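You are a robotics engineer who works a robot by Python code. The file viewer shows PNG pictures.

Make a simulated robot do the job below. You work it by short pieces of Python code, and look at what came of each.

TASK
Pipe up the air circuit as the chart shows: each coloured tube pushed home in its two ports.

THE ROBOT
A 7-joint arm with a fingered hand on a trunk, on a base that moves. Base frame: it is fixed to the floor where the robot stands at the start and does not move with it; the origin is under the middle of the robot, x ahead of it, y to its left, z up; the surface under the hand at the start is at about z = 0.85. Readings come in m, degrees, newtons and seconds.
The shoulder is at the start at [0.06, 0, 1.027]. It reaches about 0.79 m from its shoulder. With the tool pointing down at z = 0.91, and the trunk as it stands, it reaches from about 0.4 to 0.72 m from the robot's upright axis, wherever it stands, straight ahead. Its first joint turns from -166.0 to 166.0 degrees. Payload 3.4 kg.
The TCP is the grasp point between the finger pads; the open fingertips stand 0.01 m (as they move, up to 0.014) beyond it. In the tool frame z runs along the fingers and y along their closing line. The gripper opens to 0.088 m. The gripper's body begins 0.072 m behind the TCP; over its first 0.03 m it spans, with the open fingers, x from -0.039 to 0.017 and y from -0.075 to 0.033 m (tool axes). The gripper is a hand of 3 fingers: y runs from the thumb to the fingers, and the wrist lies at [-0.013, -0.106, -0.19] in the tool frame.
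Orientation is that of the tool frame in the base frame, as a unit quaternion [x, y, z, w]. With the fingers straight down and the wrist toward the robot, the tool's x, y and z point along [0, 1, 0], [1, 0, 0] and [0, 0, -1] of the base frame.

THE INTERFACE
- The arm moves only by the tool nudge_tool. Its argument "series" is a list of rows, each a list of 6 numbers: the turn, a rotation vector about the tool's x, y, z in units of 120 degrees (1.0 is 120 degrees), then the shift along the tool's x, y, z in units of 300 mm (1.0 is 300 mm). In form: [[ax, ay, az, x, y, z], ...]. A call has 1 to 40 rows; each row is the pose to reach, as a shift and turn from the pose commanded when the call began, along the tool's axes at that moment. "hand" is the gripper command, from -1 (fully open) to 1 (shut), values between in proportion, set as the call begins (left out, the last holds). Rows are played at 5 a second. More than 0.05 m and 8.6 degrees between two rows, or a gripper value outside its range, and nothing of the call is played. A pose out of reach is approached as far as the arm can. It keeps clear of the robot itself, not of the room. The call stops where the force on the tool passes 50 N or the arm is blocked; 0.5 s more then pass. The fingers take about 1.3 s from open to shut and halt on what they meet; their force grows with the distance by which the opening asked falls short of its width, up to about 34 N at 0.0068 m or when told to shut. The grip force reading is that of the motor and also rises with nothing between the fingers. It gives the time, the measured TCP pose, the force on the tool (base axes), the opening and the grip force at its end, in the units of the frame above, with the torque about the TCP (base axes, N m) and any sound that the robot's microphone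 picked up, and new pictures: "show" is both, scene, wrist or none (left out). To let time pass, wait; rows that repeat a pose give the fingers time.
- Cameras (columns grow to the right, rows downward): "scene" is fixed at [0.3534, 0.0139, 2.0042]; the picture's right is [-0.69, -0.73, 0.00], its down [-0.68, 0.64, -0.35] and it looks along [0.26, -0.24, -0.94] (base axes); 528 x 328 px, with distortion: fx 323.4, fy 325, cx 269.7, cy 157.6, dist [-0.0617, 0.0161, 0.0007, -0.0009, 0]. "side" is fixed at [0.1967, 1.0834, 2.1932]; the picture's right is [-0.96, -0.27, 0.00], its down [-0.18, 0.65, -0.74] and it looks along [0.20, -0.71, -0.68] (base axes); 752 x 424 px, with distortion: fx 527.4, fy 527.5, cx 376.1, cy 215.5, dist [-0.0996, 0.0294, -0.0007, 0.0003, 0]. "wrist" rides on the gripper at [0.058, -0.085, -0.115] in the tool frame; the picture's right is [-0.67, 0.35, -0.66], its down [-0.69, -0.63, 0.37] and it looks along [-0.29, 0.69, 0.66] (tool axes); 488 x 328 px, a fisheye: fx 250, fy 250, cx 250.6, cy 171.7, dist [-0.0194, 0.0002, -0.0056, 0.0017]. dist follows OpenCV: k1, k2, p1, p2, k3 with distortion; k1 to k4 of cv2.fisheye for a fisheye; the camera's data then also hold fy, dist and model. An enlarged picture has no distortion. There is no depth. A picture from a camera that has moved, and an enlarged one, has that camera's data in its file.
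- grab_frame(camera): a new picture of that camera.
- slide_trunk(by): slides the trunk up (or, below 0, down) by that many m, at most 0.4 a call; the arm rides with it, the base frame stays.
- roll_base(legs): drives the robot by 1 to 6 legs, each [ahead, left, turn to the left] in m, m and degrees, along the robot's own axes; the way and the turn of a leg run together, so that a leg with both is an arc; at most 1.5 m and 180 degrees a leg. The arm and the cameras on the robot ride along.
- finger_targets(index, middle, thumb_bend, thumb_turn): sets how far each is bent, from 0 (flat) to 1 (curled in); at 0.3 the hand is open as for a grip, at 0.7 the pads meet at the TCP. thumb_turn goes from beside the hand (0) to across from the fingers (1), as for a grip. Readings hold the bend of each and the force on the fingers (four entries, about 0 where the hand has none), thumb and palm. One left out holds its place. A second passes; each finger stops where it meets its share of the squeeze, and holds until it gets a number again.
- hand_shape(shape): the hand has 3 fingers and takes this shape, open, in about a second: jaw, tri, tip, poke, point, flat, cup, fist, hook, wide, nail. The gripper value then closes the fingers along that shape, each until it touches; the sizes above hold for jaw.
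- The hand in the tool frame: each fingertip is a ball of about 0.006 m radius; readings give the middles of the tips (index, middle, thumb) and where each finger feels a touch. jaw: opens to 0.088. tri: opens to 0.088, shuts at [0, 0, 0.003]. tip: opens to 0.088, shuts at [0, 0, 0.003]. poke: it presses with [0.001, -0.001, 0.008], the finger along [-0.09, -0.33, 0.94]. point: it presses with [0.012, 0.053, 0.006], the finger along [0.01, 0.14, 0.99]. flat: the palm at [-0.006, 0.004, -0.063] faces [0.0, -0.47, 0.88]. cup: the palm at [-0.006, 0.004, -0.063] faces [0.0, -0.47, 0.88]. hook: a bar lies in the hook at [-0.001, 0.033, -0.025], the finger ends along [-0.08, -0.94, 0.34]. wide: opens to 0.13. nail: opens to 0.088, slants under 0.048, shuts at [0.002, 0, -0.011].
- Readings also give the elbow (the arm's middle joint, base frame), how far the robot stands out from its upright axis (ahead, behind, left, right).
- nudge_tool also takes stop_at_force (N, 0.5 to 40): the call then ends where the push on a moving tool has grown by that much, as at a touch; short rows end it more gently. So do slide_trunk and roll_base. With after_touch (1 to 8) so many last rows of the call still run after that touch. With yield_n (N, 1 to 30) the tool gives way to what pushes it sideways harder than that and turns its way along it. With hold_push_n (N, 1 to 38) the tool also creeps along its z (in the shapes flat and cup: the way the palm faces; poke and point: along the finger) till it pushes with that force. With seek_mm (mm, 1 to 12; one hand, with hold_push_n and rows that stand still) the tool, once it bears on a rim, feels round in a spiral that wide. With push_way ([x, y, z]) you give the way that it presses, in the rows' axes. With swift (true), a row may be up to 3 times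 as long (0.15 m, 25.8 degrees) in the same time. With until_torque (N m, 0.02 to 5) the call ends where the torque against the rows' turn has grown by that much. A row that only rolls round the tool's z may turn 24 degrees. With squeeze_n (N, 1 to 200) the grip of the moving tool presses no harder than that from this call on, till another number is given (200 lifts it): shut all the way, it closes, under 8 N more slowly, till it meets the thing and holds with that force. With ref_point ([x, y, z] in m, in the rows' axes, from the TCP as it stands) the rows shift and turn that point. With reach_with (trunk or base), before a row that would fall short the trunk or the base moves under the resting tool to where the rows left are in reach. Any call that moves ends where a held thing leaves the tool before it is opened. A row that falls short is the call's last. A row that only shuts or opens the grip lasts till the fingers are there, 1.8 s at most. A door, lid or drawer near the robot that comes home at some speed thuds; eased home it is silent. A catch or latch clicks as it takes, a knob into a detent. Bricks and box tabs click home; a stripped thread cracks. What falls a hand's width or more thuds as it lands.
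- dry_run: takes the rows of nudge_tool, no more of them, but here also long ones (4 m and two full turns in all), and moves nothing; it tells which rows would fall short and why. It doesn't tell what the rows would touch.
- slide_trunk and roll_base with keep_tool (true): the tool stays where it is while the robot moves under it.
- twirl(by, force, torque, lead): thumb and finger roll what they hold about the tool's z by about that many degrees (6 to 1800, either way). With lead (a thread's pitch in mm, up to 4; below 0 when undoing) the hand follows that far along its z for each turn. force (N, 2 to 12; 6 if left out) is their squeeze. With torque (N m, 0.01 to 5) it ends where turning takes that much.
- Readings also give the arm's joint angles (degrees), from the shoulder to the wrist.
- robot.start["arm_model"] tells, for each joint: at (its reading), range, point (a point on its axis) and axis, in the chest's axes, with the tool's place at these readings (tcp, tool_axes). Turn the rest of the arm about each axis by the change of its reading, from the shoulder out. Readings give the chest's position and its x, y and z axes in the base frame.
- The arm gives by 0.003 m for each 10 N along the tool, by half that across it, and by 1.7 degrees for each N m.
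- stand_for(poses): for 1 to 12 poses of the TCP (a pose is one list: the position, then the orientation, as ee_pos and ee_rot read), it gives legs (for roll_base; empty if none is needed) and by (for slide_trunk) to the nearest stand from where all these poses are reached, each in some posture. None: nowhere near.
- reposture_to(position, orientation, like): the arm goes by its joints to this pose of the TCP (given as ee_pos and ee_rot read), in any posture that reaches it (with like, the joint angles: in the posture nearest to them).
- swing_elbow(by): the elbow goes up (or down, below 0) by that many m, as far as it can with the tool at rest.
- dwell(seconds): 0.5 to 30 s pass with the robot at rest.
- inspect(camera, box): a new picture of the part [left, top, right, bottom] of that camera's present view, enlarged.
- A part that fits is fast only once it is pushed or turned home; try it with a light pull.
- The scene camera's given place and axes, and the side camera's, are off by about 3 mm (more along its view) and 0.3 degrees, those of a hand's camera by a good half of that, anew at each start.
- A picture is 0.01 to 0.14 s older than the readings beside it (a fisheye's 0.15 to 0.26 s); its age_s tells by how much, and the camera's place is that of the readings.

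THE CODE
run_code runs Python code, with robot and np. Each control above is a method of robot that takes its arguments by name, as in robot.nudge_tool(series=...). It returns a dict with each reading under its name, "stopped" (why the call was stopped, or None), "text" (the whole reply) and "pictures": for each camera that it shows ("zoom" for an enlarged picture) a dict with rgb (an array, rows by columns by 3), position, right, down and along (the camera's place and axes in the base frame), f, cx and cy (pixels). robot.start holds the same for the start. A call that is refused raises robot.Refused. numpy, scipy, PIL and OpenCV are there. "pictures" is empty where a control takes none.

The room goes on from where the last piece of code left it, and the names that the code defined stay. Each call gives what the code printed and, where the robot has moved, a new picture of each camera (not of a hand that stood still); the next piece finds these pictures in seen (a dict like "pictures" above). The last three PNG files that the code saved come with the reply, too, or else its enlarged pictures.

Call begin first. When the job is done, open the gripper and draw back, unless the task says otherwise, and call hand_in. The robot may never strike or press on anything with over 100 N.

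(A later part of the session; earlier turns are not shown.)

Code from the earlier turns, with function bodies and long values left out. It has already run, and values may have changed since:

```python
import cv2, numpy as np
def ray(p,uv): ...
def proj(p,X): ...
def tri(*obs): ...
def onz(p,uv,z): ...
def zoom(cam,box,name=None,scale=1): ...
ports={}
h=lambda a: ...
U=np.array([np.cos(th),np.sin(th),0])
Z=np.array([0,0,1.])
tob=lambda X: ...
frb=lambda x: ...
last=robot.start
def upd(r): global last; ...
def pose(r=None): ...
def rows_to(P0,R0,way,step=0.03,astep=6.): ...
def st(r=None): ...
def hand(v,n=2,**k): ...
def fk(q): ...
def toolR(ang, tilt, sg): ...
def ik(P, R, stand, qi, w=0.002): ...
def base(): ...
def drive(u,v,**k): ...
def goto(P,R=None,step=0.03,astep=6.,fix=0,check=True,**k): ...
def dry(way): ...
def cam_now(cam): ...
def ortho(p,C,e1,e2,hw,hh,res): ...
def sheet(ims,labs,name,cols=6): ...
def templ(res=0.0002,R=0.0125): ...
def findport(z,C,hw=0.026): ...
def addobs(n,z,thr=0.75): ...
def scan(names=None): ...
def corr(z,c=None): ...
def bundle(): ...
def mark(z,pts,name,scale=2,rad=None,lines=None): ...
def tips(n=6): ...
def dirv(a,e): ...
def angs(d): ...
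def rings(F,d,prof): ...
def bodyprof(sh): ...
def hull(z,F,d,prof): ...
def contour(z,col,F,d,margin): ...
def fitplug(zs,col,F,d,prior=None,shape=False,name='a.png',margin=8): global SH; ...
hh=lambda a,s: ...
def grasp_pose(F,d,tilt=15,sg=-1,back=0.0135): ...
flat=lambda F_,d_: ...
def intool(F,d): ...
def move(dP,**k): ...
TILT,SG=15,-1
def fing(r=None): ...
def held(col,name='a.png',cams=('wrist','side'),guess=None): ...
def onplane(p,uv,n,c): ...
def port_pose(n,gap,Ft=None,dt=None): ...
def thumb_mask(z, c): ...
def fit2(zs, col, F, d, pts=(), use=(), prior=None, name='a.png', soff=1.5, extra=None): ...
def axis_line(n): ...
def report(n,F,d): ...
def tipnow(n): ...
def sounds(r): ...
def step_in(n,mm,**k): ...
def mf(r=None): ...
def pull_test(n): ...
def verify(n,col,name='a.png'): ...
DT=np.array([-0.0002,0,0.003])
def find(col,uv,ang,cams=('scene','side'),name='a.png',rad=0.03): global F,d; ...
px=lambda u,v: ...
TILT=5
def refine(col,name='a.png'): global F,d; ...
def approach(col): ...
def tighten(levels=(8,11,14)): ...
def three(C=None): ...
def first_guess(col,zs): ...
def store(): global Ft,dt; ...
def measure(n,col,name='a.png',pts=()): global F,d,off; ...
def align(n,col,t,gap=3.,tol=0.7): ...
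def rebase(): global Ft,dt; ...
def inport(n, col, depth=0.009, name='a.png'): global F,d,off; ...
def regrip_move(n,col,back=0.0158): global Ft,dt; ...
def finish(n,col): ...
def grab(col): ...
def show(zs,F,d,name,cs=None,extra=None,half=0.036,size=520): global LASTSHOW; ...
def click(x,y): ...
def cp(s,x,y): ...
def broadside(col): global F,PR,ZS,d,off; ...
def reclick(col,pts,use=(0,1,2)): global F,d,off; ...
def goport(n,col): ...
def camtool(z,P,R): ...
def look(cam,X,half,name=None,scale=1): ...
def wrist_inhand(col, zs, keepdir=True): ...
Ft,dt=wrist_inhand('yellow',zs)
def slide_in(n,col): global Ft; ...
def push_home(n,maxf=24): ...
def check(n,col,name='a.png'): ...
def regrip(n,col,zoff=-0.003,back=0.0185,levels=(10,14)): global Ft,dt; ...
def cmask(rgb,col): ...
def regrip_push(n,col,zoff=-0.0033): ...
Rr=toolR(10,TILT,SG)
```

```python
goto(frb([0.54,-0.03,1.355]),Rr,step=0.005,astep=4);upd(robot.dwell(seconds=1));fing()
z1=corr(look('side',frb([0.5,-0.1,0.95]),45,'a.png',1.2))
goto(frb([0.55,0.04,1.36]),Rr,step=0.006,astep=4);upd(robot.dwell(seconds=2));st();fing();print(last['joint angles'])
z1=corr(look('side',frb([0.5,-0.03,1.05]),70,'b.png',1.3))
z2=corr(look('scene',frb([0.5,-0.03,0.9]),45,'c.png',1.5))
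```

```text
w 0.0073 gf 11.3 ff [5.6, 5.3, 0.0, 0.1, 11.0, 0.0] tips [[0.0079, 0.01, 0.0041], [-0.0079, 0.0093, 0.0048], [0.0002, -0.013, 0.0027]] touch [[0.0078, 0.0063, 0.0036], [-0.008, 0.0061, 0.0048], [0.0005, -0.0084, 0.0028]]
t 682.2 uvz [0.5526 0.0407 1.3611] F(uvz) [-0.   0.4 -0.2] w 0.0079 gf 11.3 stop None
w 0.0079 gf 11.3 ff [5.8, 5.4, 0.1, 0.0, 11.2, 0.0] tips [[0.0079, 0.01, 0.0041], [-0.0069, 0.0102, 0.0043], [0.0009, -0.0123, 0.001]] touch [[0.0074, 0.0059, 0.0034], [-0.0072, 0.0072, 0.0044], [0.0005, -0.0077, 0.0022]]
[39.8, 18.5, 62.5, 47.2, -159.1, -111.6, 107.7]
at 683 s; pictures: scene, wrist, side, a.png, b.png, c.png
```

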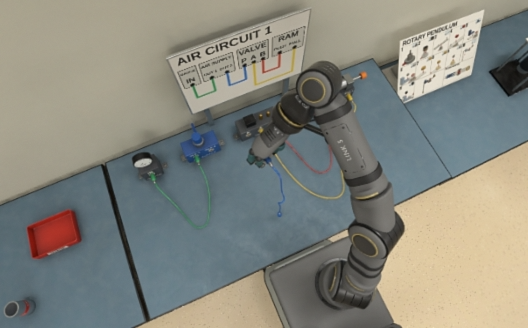

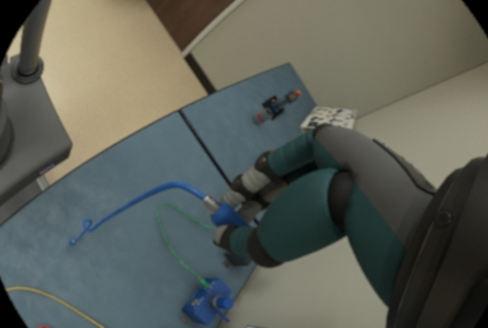

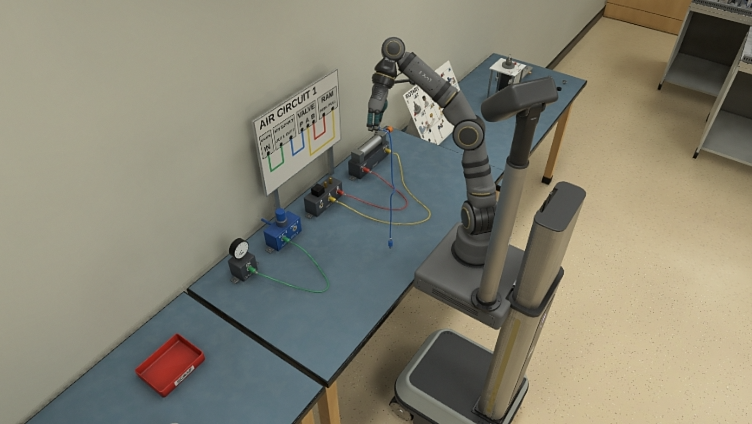

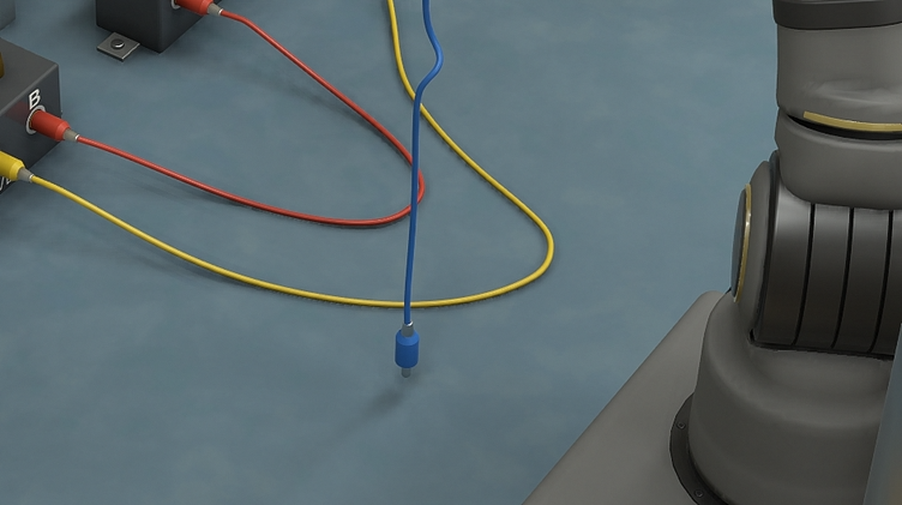

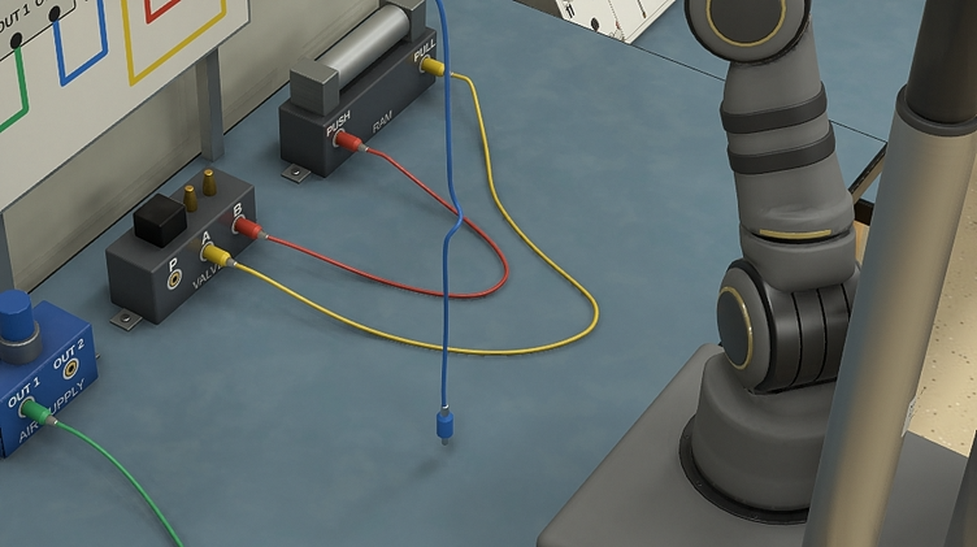

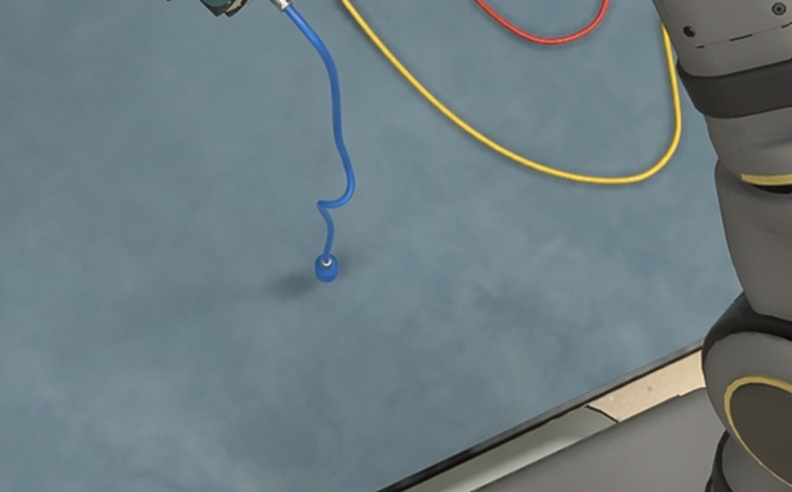

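```python
X,e=tri((z1,hh((445,427),1.3)),(z2,hh((326,269),1.5)));print(tob(X),e)
P,R=pose();o=tob(X-P);hgt=tob(X)[2]-0.026-0.8525;print('offset',o,'tip above bench',hgt)
z0=tob(P)[2]-hgt
goto(frb([0.49-o[0],-0.05-o[1],z0+0.012]),Rr,step=0.005);upd(robot.dwell(seconds=2))
b=tob(pose()[0])
goto(frb([b[0],b[1],z0-0.002]),Rr,step=0.003)
goto(frb([b[0]-0.015,b[1]+0.06,z0-0.03]),Rr,step=0.005)
goto(frb([b[0]-0.01,b[1]+0.13,z0-0.08]),Rr,step=0.006)
goto(frb([0.60,0.16,z0-0.15]),Rr,step=0.008);upd(robot.dwell(seconds=1));st();fing();print(last['joint angles'])
z1=corr(look('side',frb([0.53,0.03,0.98]),70,'b.png',1.3))
```

```text
[0.5052 0.0137 0.8948] [0.0007 0.0007]
offset [-0.0474 -0.0269 -0.4663] tip above bench 0.016294988891333073
t 701.5 uvz [0.6    0.1597 1.1933] F(uvz) [-0.8  0.7  0.1] w 0.0081 gf 11.3 stop None
w 0.0081 gf 11.3 ff [5.6, 4.8, 0.0, 0.0, 10.5, 0.0] tips [[0.0072, 0.0095, 0.0045], [-0.0065, 0.0099, 0.0035], [-0.001, -0.0125, 0.0018]] touch [[0.0072, 0.0059, 0.0042], [-0.006, 0.0066, 0.0037], [-0.0008, -0.0081, 0.0026]]
[108.4, -28.4, 102.8, 80.3, -115.3, -95.6, 78.0]
at 702 s; pictures: scene, wrist, side, b.png
```

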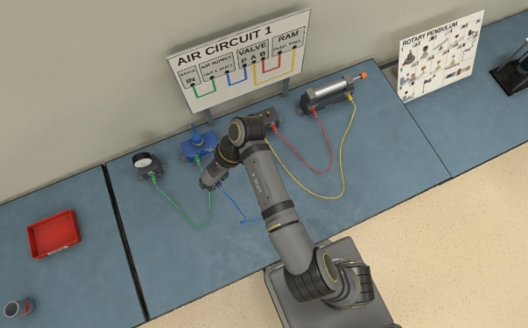

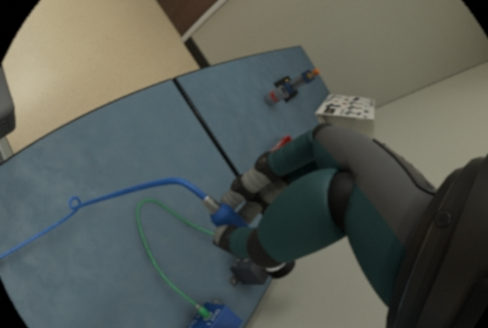

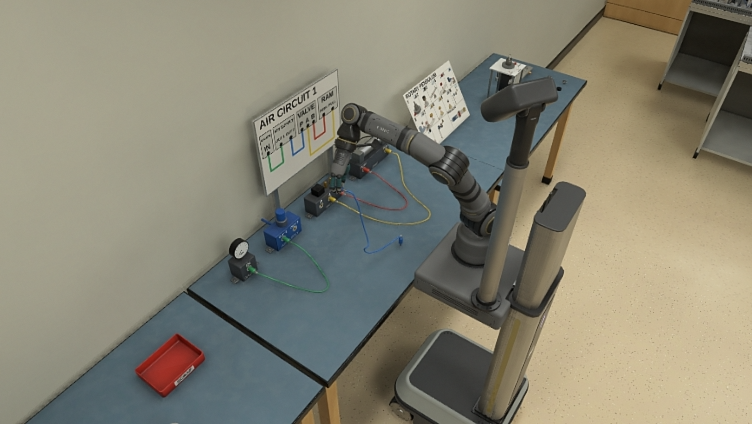

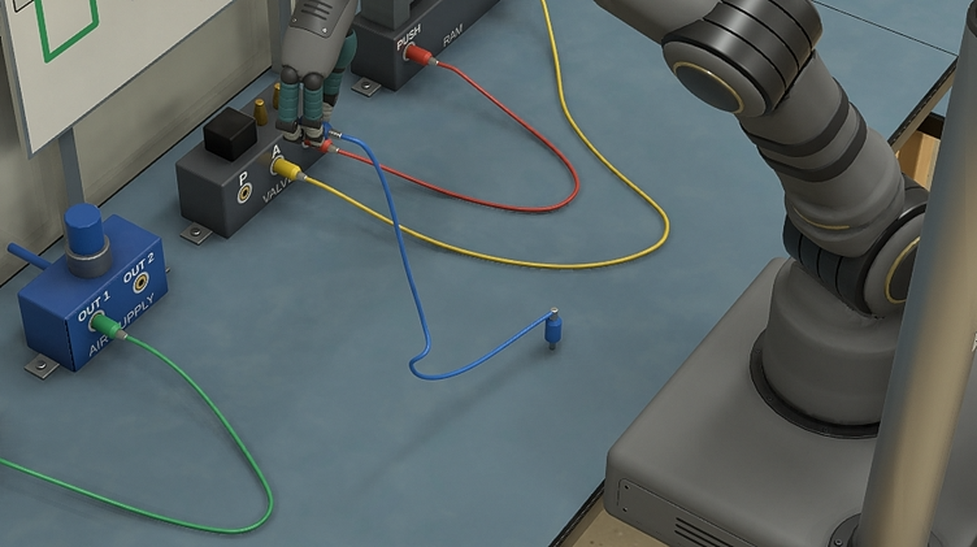

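```python
drive(0.2,0.02,keep_tool=True);print(last['joint angles'])
print(dry([(frb([0.62,0.32,1.12]),Rr),(frb([0.70,0.22,0.98]),Rr),(frb([0.72,0.16,0.9]),toolR(40,TILT,SG)),(frb([0.81,0.147,0.895]),toolR(0,TILT,SG))]))
goto(frb([0.61,0.32,1.13]),Rr,step=0.008);upd(robot.dwell(seconds=1));st();fing();print(last['joint angles'])
z1=corr(look('side',frb([0.53,0.1,0.95]),70,'b.png',1.3))
```

```text
base [ 0.1977  0.0124 -0.11  ] None
[99.2, -16.6, 92.4, 91.7, -126.7, -94.7, 71.4]
every row is in reach
fingertips at the last pose, as now bent (base frame): [[0.81, -0.119, 0.89], [0.824, -0.124, 0.891], [0.81, -0.142, 0.892]]
t 710.0 uvz [0.6097 0.3217 1.1302] F(uvz) [-0.5 -0.7 -0.9] w 0.0073 gf 10.7 stop None
w 0.0073 gf 10.7 ff [5.4, 4.7, 0.1, 0.1, 10.3, 0.0] tips [[0.0072, 0.0095, 0.0045], [-0.0078, 0.0087, 0.0031], [0.0007, -0.0126, 0.0017]] touch [[0.007, 0.0059, 0.0046], [-0.0079, 0.006, 0.0035], [0.0007, -0.0088, 0.0033]]
[100.1, -34.3, 107.6, 85.6, -109.8, -83.1, 80.6]
at 710 s; pictures: scene, wrist, side, b.png
```

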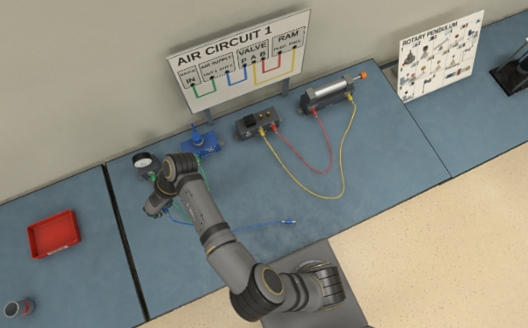

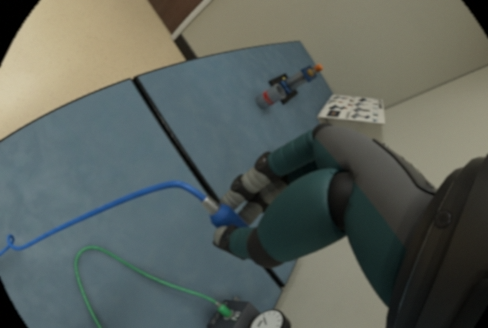

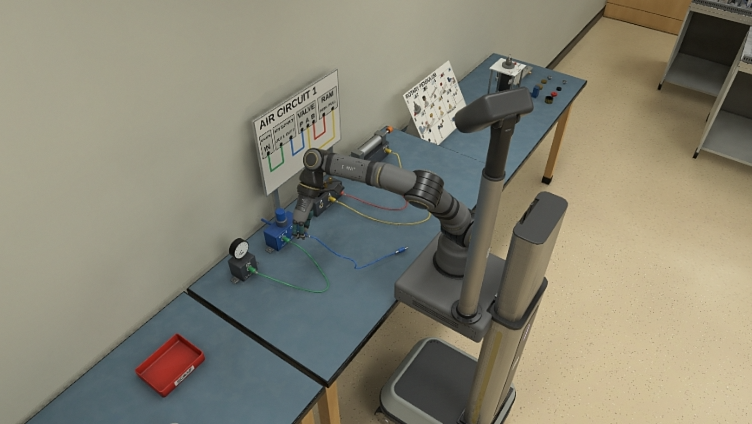

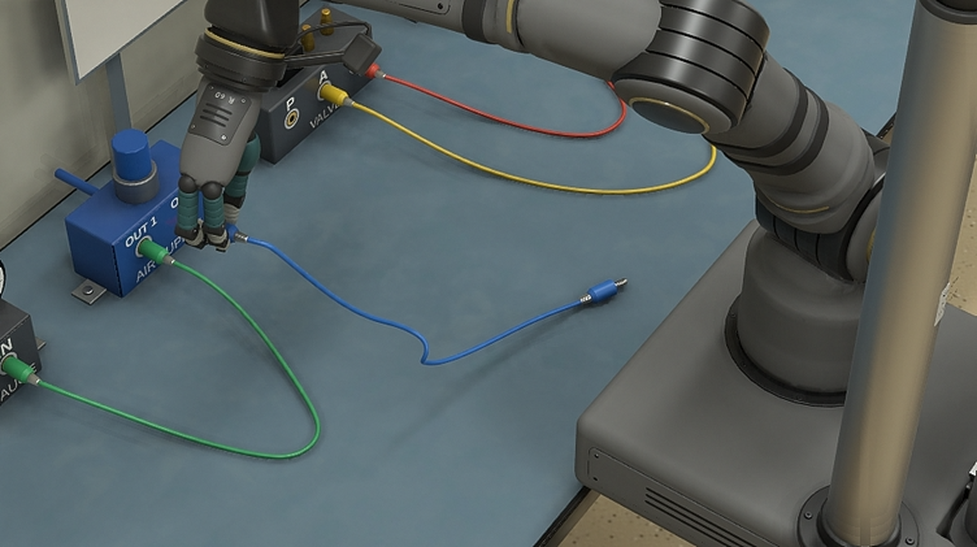

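```python
goto(frb([0.70,0.16,1.02]),Rr,step=0.01);print(last['joint angles'],tob(last['elbow']))
drive(0.225,-0.02,keep_tool=True)
goto(frb([0.73,0.12,0.92]),toolR(25,TILT,SG),step=0.01,astep=4)
goto(frb([0.725,0.12,0.905]),toolR(42,TILT,SG),step=0.01,astep=4);upd(robot.dwell(seconds=0.7));st();fing();print(last['joint angles'],tob(last['elbow']))
broadside('blue')
```

```text
[134.2, -48.5, 118.1, 84.6, -102.9, -90.6, 52.4] [0.4221 0.1364 1.2757]
base [ 0.2231 -0.0201 -0.31  ] None
t 725.2 uvz [0.725  0.1208 0.9051] F(uvz) [-0.3 -0.   1. ] w 0.0073 gf 10.9 stop None
w 0.0073 gf 10.9 ff [5.4, 4.0, 0.1, 0.0, 9.8, 0.0] tips [[0.0072, 0.0095, 0.0045], [-0.0085, 0.0089, 0.0047], [0.0001, -0.0129, 0.0018]] touch [[0.0066, 0.0065, 0.0035], [-0.0078, 0.0056, 0.0057], [0.0002, -0.0091, 0.0033]]
[143.0, -69.3, 124.1, 68.3, -102.8, -100.1, 25.4] [0.5002 0.1061 1.187 ]
F [0.7369 0.1297 0.9023] ang [42.2 -0.1] off [ 0. -0.  0.] tool [-0.0145 -0.0013  0.0042] [-0.996   0.0036  0.0896]
at 725 s; pictures: scene, wrist, side, b.png
```

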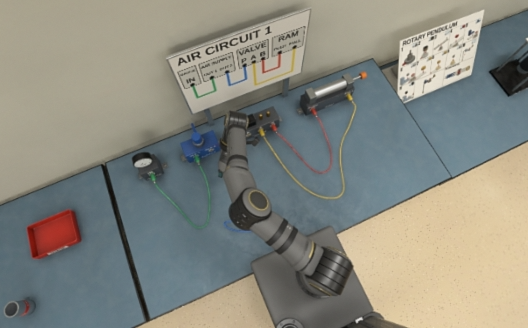

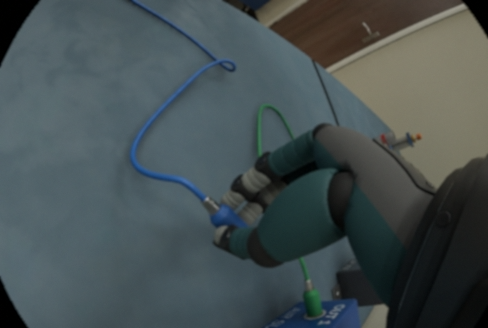

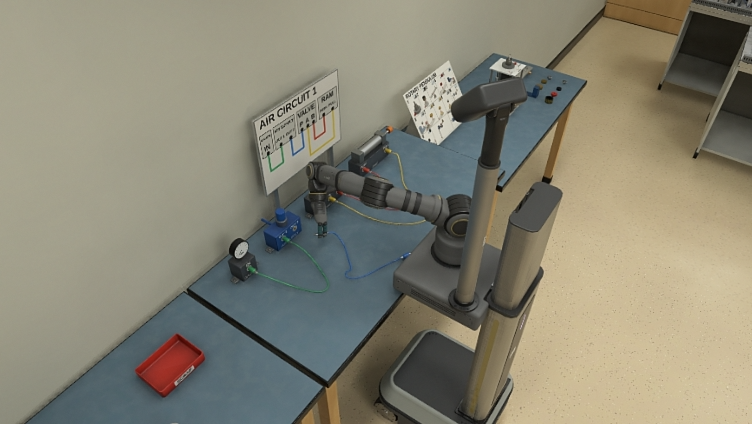

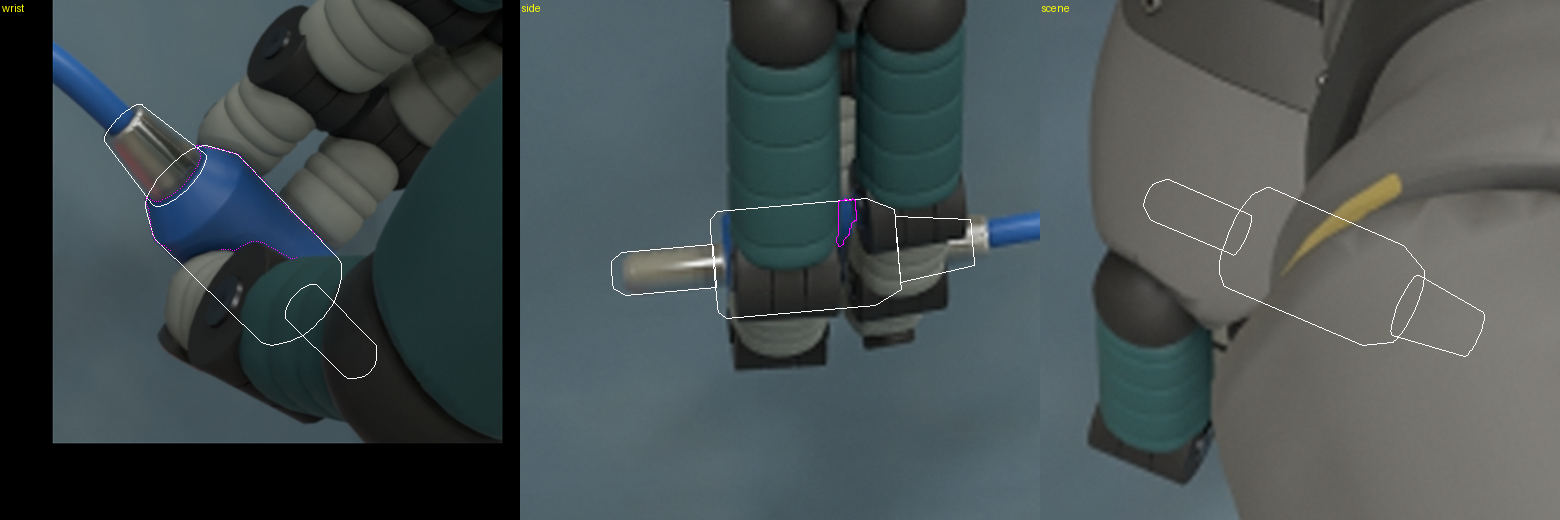

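```python
reclick('blue',[(14,623,274),(-35.5,988,232),(-35.5,123,121)],use=(0,))
r=upd(robot.swing_elbow(by=0.04));print(last['joint angles'],tob(last['elbow']))
print(dry([port_pose('OUT2',0.04,Ft,dt),port_pose('OUT2',-0.022,Ft,dt)]))
t,zs=goport('OUT2','blue')
```

```text
F [0.7356 0.1283 0.9027] ang [42.9 -1.4] off [-1.  -0.8  0.3] tool [-0.0139 -0.0015  0.004 ] [-0.9935  0.0147  0.1129]
[150.2, -62.2, 139.8, 68.3, -116.2, -92.3, 28.1] [0.5071 0.08   1.2159]
every row is in reach
fingertips at the last pose, as now bent (base frame): [[0.819, -0.123, 0.891], [0.832, -0.128, 0.892], [0.818, -0.146, 0.893]]
F [0.803  0.1496 0.8949] ang [-0.1 -0.1] off [-0.6  0.5  0. ] tool [-0.0139 -0.0015  0.0041] [-0.9936  0.01    0.1129]
pin tip vs port (u,v,z mm) [-9.4  3.   1.2] ang [-0.1 -0.1]
t 735.7 uvz [0.7894 0.1508 0.8974] F(uvz) [-0.4 -0.4  0. ] w 0.008 gf 11.3 stop None
w 0.008 gf 11.3 ff [5.3, 4.4, 0.0, 0.0, 10.0, 0.0] tips [[0.0076, 0.0094, 0.0036], [-0.0082, 0.0086, 0.0027], [0.0006, -0.0129, 0.0036]] touch [[0.0084, 0.0064, 0.004], [-0.0082, 0.0054, 0.0037], [-0.0006, -0.0089, 0.0029]]
[140.8, -67.3, 125.9, 73.4, -86.9, -77.0, 56.7]
at 736 s; pictures: scene, wrist, side, b.png, a.png
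```

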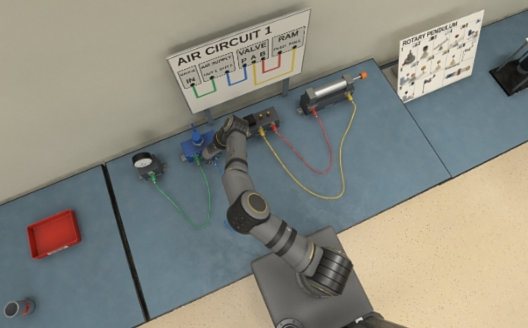

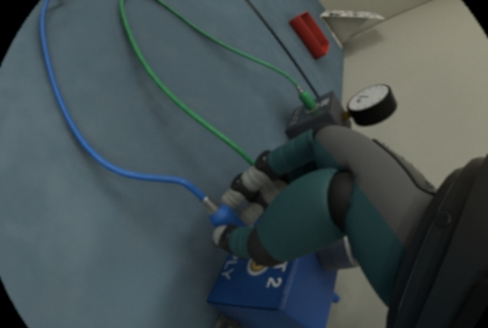

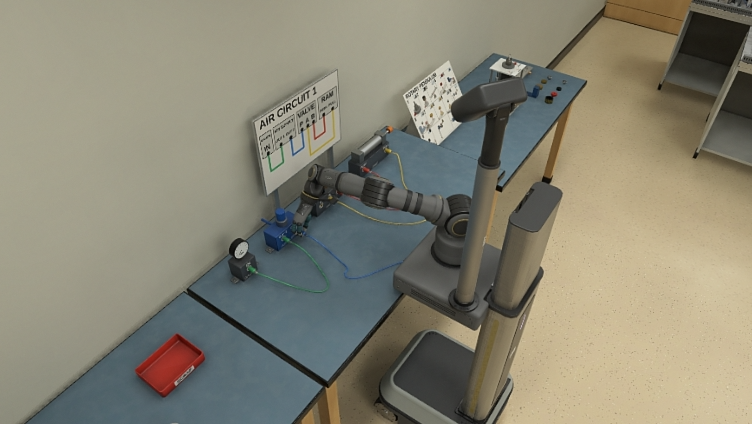

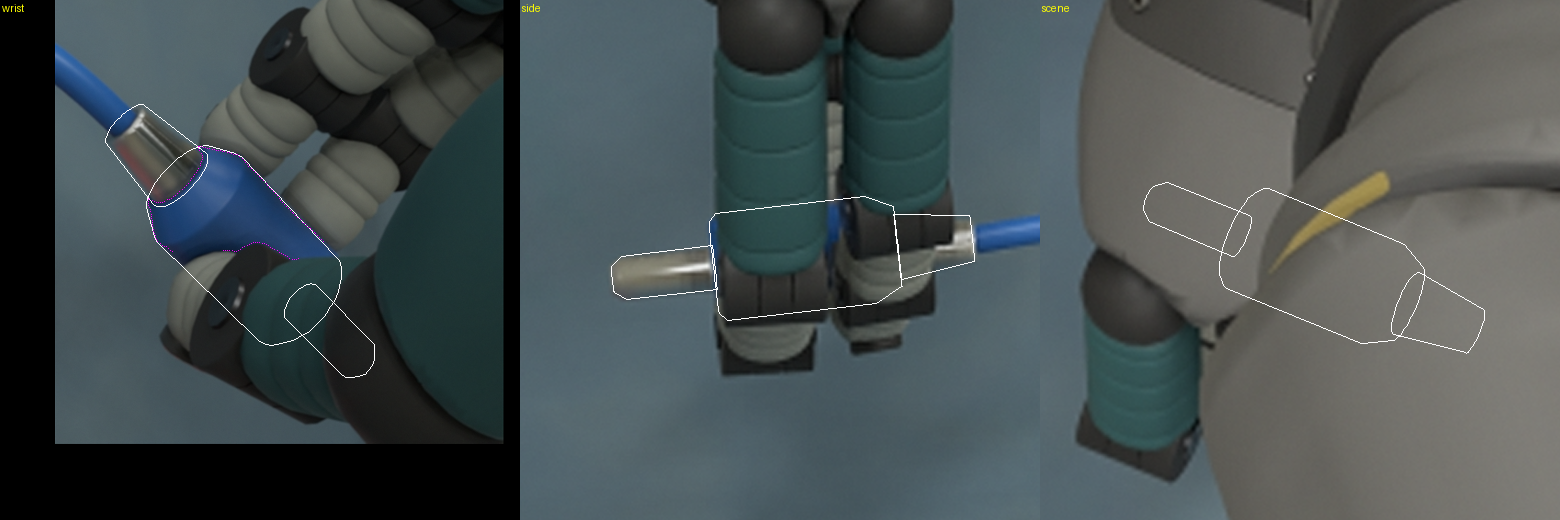

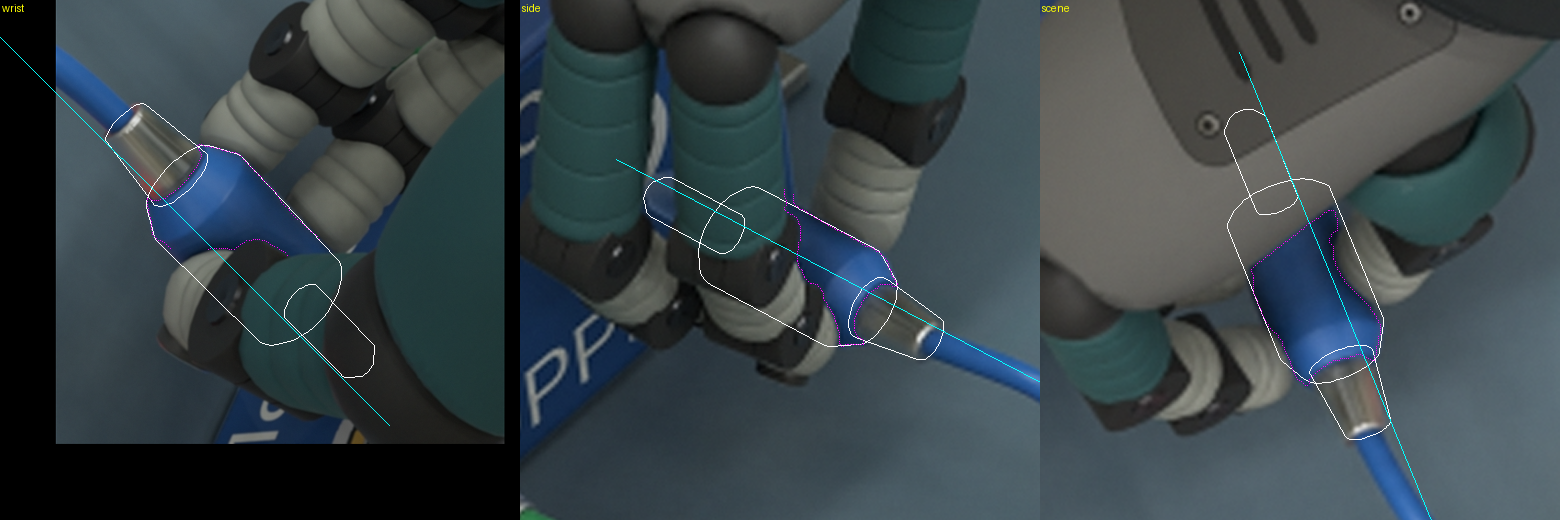

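```python
t=align('OUT2','blue',t)
```

```text
F [0.8069 0.1472 0.8937] ang [0.2 0.1] off [-1.5  0.5 -0.1] tool [-0.0143 -0.0015  0.0039] [-0.9939  0.0155  0.1094]
pin tip vs port (u,v,z mm) [-5.6  0.7  0. ] ang [0.2 0.1]
F [0.8079 0.1461 0.8944] ang [0.1 0.2] off [-1.3  0.5  0.2] tool [-0.014  -0.0016  0.004 ] [-0.9939  0.0141  0.1095]
pin tip vs port (u,v,z mm) [-4.6 -0.5  0.7] ang [0.1 0.2]
F [0.8101 0.1463 0.8935] ang [0.2 0.1] off [-0.8  0.7  0. ] tool [-0.014  -0.0015  0.004 ] [-0.9939  0.0152  0.1091]
pin tip vs port (u,v,z mm) [-2.4 -0.2 -0.2] ang [0.2 0.1]
at 740 s; pictures: scene, wrist, side, a.png
```

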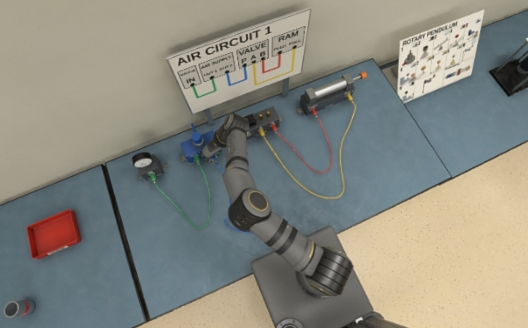

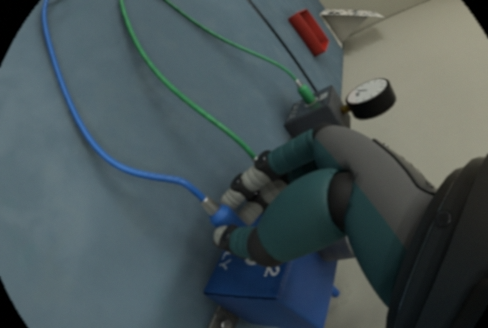

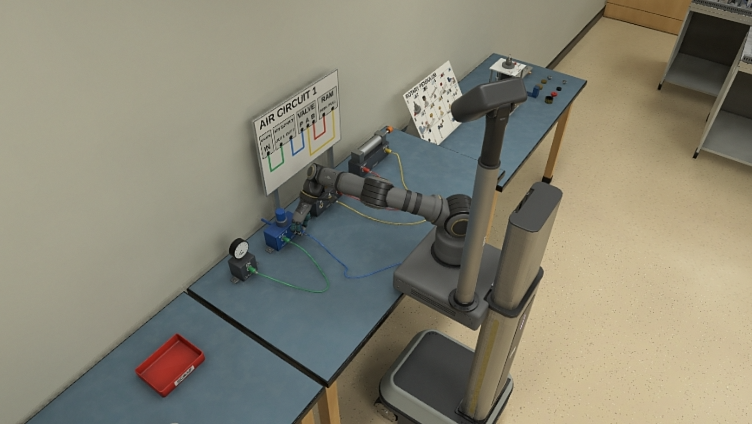

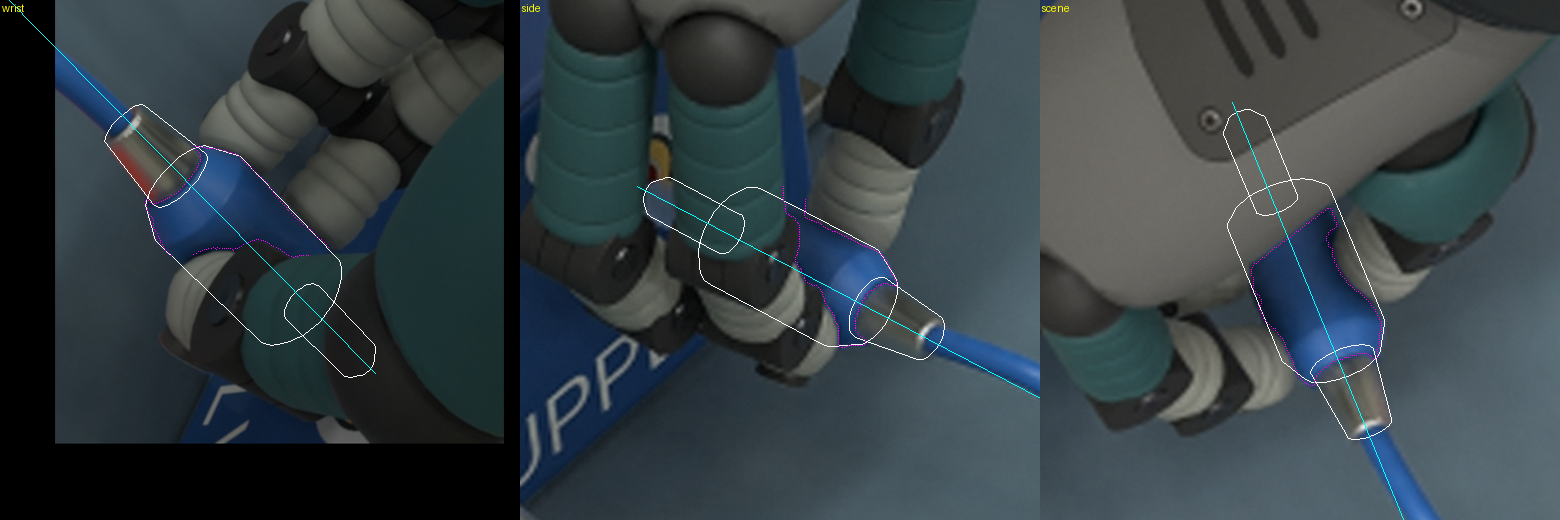

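```python
t=slide_in('OUT2','blue')
if t[0]>6.5 and np.hypot(t[1],t[2])<1.6:
    rebase()
    for i in range(5):
        if mf()[0]>-2.5: break
        step_in('OUT2',-1.8)
    hand(0.45,3);upd(robot.dwell(seconds=0.5))
    regrip('OUT2','blue',-0.0033)
```

```text
[ 0.5  0.1 -1.4] F [-0.2  0.6 -0.3] w 0.0077 gf 11.1 ff [ 5.1  4.9 10.1] None
[ 1.5  1.1 -1.1] F [-0.2  0.  -0.6] w 0.0084 gf 11.1 ff [ 5.8  4.9 10.9] None
[ 5.7 -0.4 -0.8] F [-2.7  0.2  0.2] w 0.0085 gf 11.0 ff [ 5.5  5.2 10. ] None
[ 7.2 -0.8 -1.7] F [-4.3  0.5  0.5] w 0.0085 gf 10.6 ff [ 5.4  5.4 10.1] None
[ 8.7  0.1 -1.1] F [-3.7  0.6  0.3] w 0.0088 gf 11.0 ff [ 5.4  5.2 10.2] None
[10.1 -0.  -2.4] F [-5.8  0.5  0.2] w 0.0089 gf 10.3 ff [ 5.3  5.3 10.4] None
[11.3 -1.1 -0.2] F [-9.  -0.8  0.1] w 0.0087 gf 11.1 ff [ 5.3  4.6 10.7] None
F [0.8213 0.1469 0.8933] ang [-0.1 -0. ] off [-1.5  1.4 -0.3] tool [-0.0122 -0.0007  0.0038] [-0.9941  0.0113  0.1076]
pin tip vs port (u,v,z mm) [ 8.9  0.3 -0.4] ang [-0.1 -0. ]
w 0.0087 gf 11.2 ff [5.3, 4.4, 0.0, 0.1, 10.8, 0.1] tips [[0.0083, 0.0101, 0.0036], [-0.007, 0.0088, 0.0036], [0.0004, -0.0123, 0.0021]] touch [[0.0078, 0.0053, 0.0042], [-0.0068, 0.0064, 0.0039], [0.0014, -0.0074, 0.0027]]
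[ 7.6  1.2 -1.6] F [-4.9 -0.1  0.6] w 0.0083 gf 11.0 ff [ 4.9  4.9 10.8] None
[ 7.8  0.5 -1.6] F [-1.2 -1.2  0.9] w 0.0083 gf 11.4 ff [ 4.8  5.3 10.6] None
F [0.8174 0.1469 0.8978] ang [2.  4.2] off [-0.5  3.5 -3.1] tool [-0.0097 -0.0034 -0.0057] [-0.9982  0.0488  0.0358]
pin tip vs port (u,v,z mm) [4.9 0.8 5.2] ang [2.  4.2]
  regrip err [-9.6366 -2.6409  5.0076]
F [0.8142 0.1467 0.9016] ang [2.8 4.3] off [-0.   3.6 -1.8] tool [-0.0134 -0.0016 -0.0034] [-0.9974  0.0626  0.0346]
pin tip vs port (u,v,z mm) [1.7 0.9 8.9] ang [2.8 4.3]
  regrip err [-5.6744 -1.1753  3.1791]
F [0.8098 0.1469 0.9073] ang [4.9 4.5] off [-0.4  4.8 -0.6] tool [-0.0147 -0.0008 -0.0028] [-0.9946  0.0994  0.0306]
pin tip vs port (u,v,z mm) [-2.8  1.5 14.7] ang [4.9 4.5]
  regrip err [-4.1891 -1.0827  2.6178]
F [0.7983 0.1448 0.909 ] ang [2.6 2.1] off [ 0.3  6.8 -0.4] tool [-0.0047 -0.004  -0.0044] [-0.9956  0.0586  0.0735]
pin tip vs port (u,v,z mm) [-14.2  -1.1  15.8] ang [2.6 2.1]
  regrip err [-14.4919  -3.3421   3.8665]
F [0.7873 0.1403 0.8943] ang [1.6 0.5] off [-1.   1.6  0.7] tool [-0.0071 -0.0017  0.015 ] [-0.9941  0.041   0.1001]
pin tip vs port (u,v,z mm) [-25.2  -5.9   0.7] ang [1.6 0.5]
plug not where expected
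at 759 s; pictures: scene, wrist, side, a.png, b.png
```

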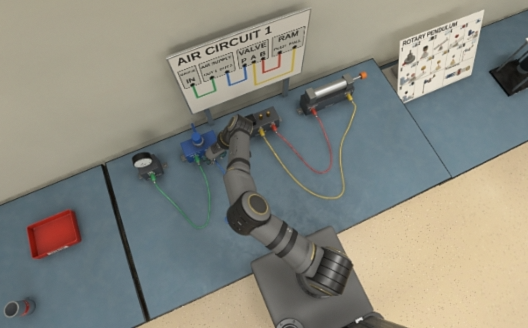

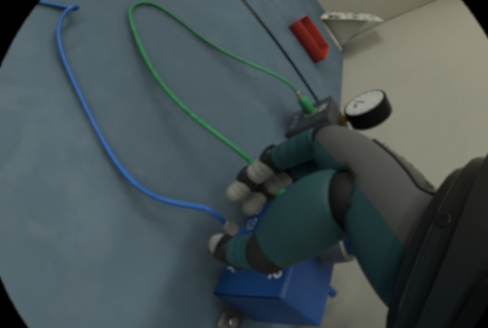

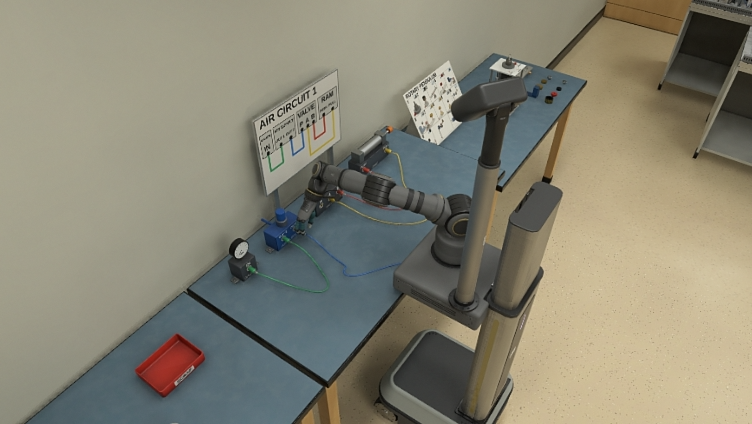

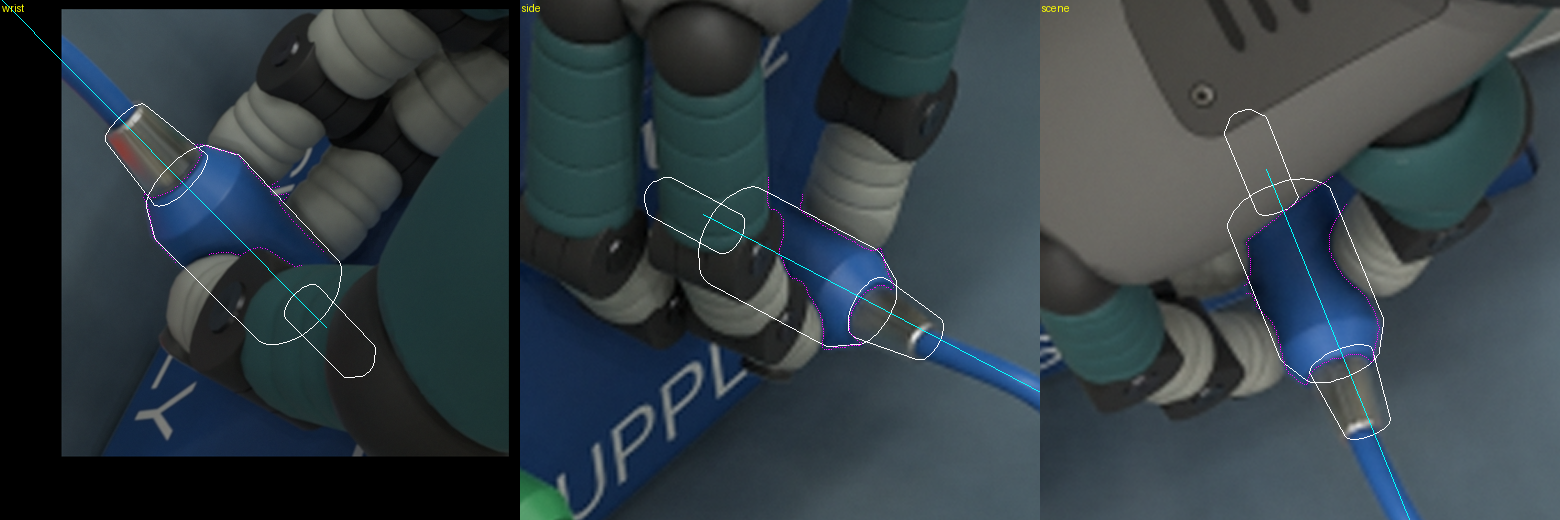

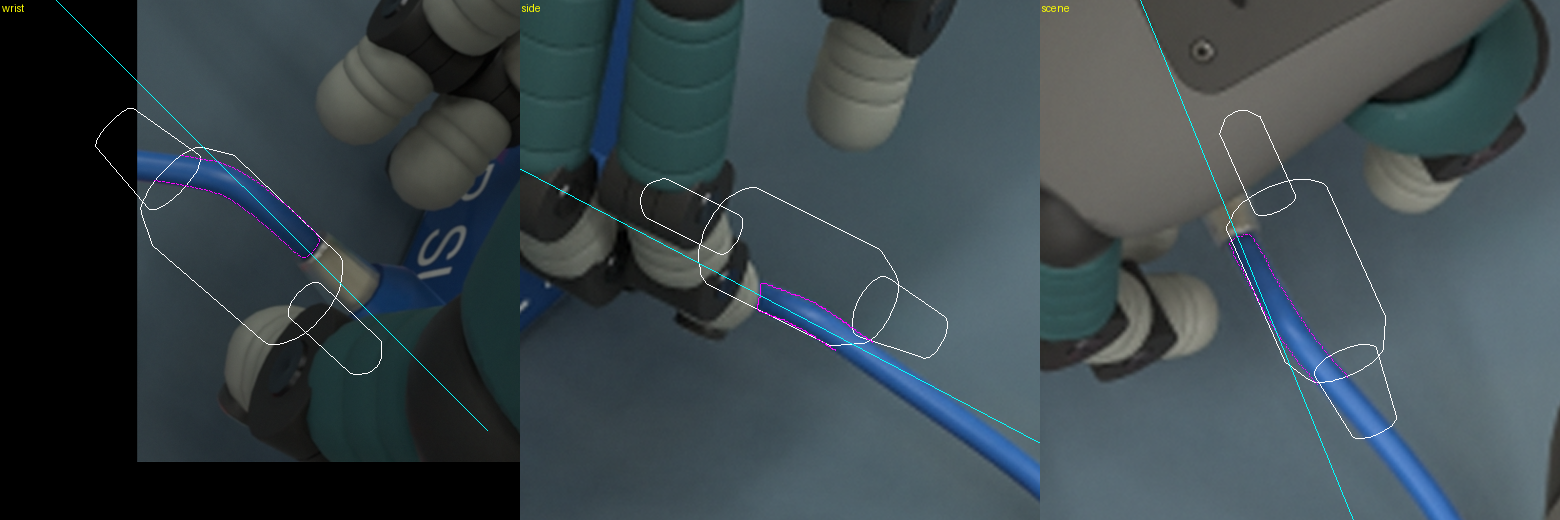

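```python
n='OUT2';F=ports[n]-U*0.0052;d=U.copy();off=frb([-1.2,1.0,0])/1000
P,R=pose();dt=R.T@U;want=DT+[0,-0.0015,-0.0033]+dt*0.0185
Pt=F-off-R@want;print(tob(Pt-P))
goto(Pt+Z*0.014,R,step=0.004,stop_at_force=3,fix=1)
goto(Pt,R,step=0.003,stop_at_force=3);upd(robot.dwell(seconds=0.5));st()
ZS=three();show(ZS,F,d,'a.png',None,axis_line(n))
```

```text
[ 0.0242  0.0067 -0.0143]
t 764.2 uvz [0.8027 0.1444 0.8913] F(uvz) [0.1 1.3 0.5] w 0.0226 gf 0.1 stop None
at 764 s; pictures: scene, wrist, side, a.png
```

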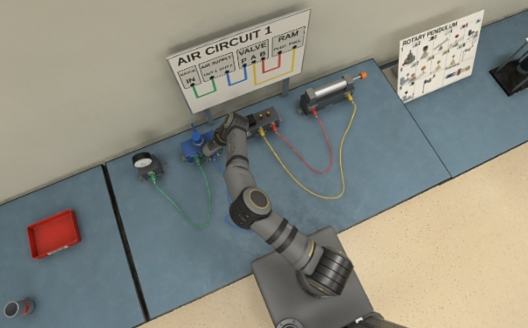

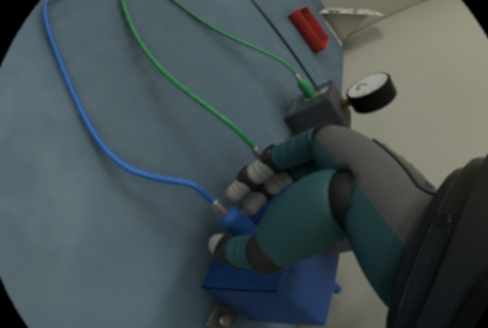

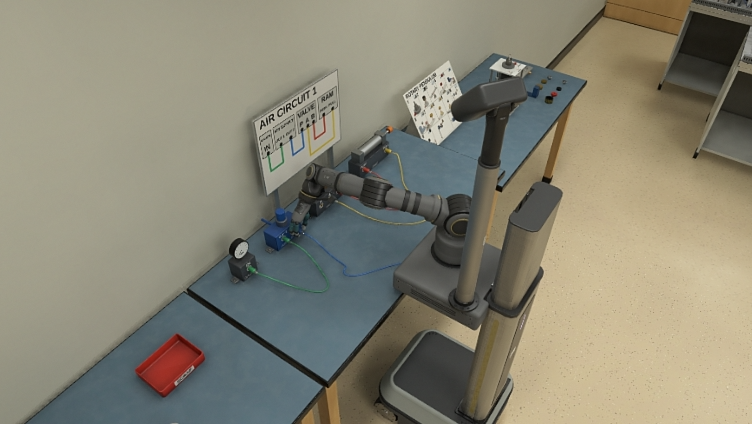

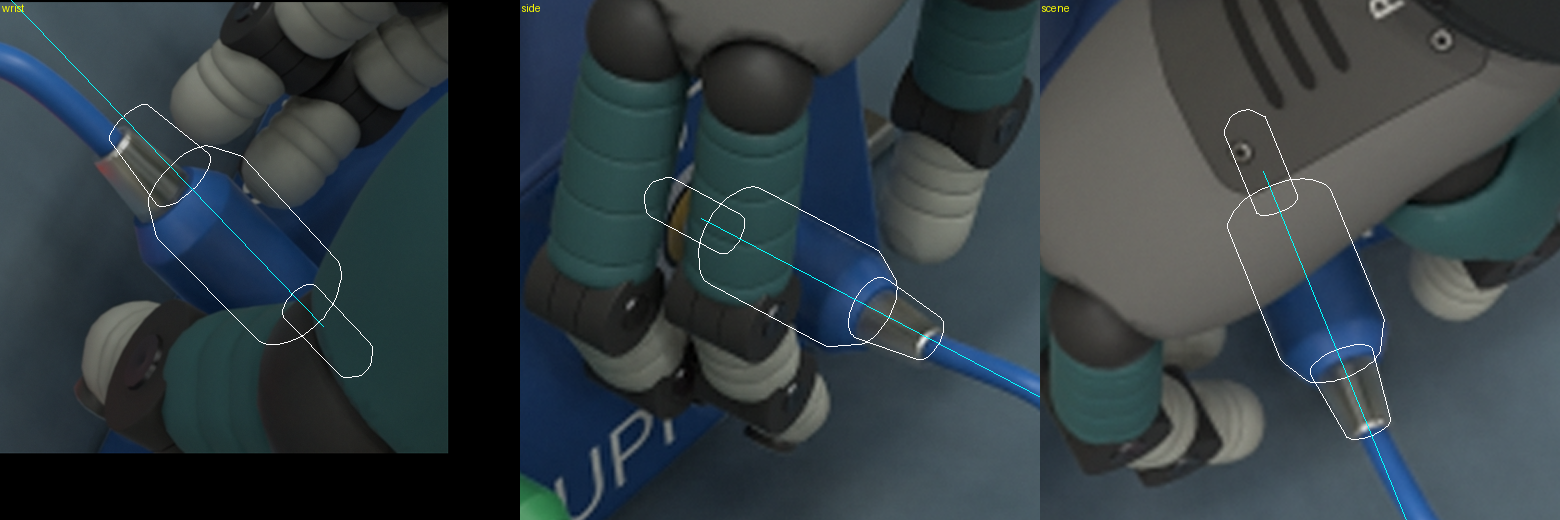

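```python
def off_from_click(xy,prior=(-1.2,1.0,0)):
    i,uv=click(*xy);o,rd=ray(ZS[0],uv);X=F-d*0.0355-frb(prior)/1000
    Xw=o+rd*((X-o)@rd);return (F-d*0.0355)-Xw
off=off_from_click((112,147));Ft,dt=intool(F-off,d);P,R=pose();e=R@(Ft-want);print(tob(off)*1000,Ft,tob(e)*1000)
if np.linalg.norm(e)>0.0012:
    move(e*0.85,step=0.003,stop_at_force=3);upd(robot.dwell(seconds=0.5))
ZS=three();show(ZS,F,d,'a.png',None,axis_line(n))
```

```text
[-0.4813  2.9974  1.8122] [-0.019  -0.0005  0.0016] [0.4134 0.6997 0.2168]
at 764 s; pictures: a.png
```

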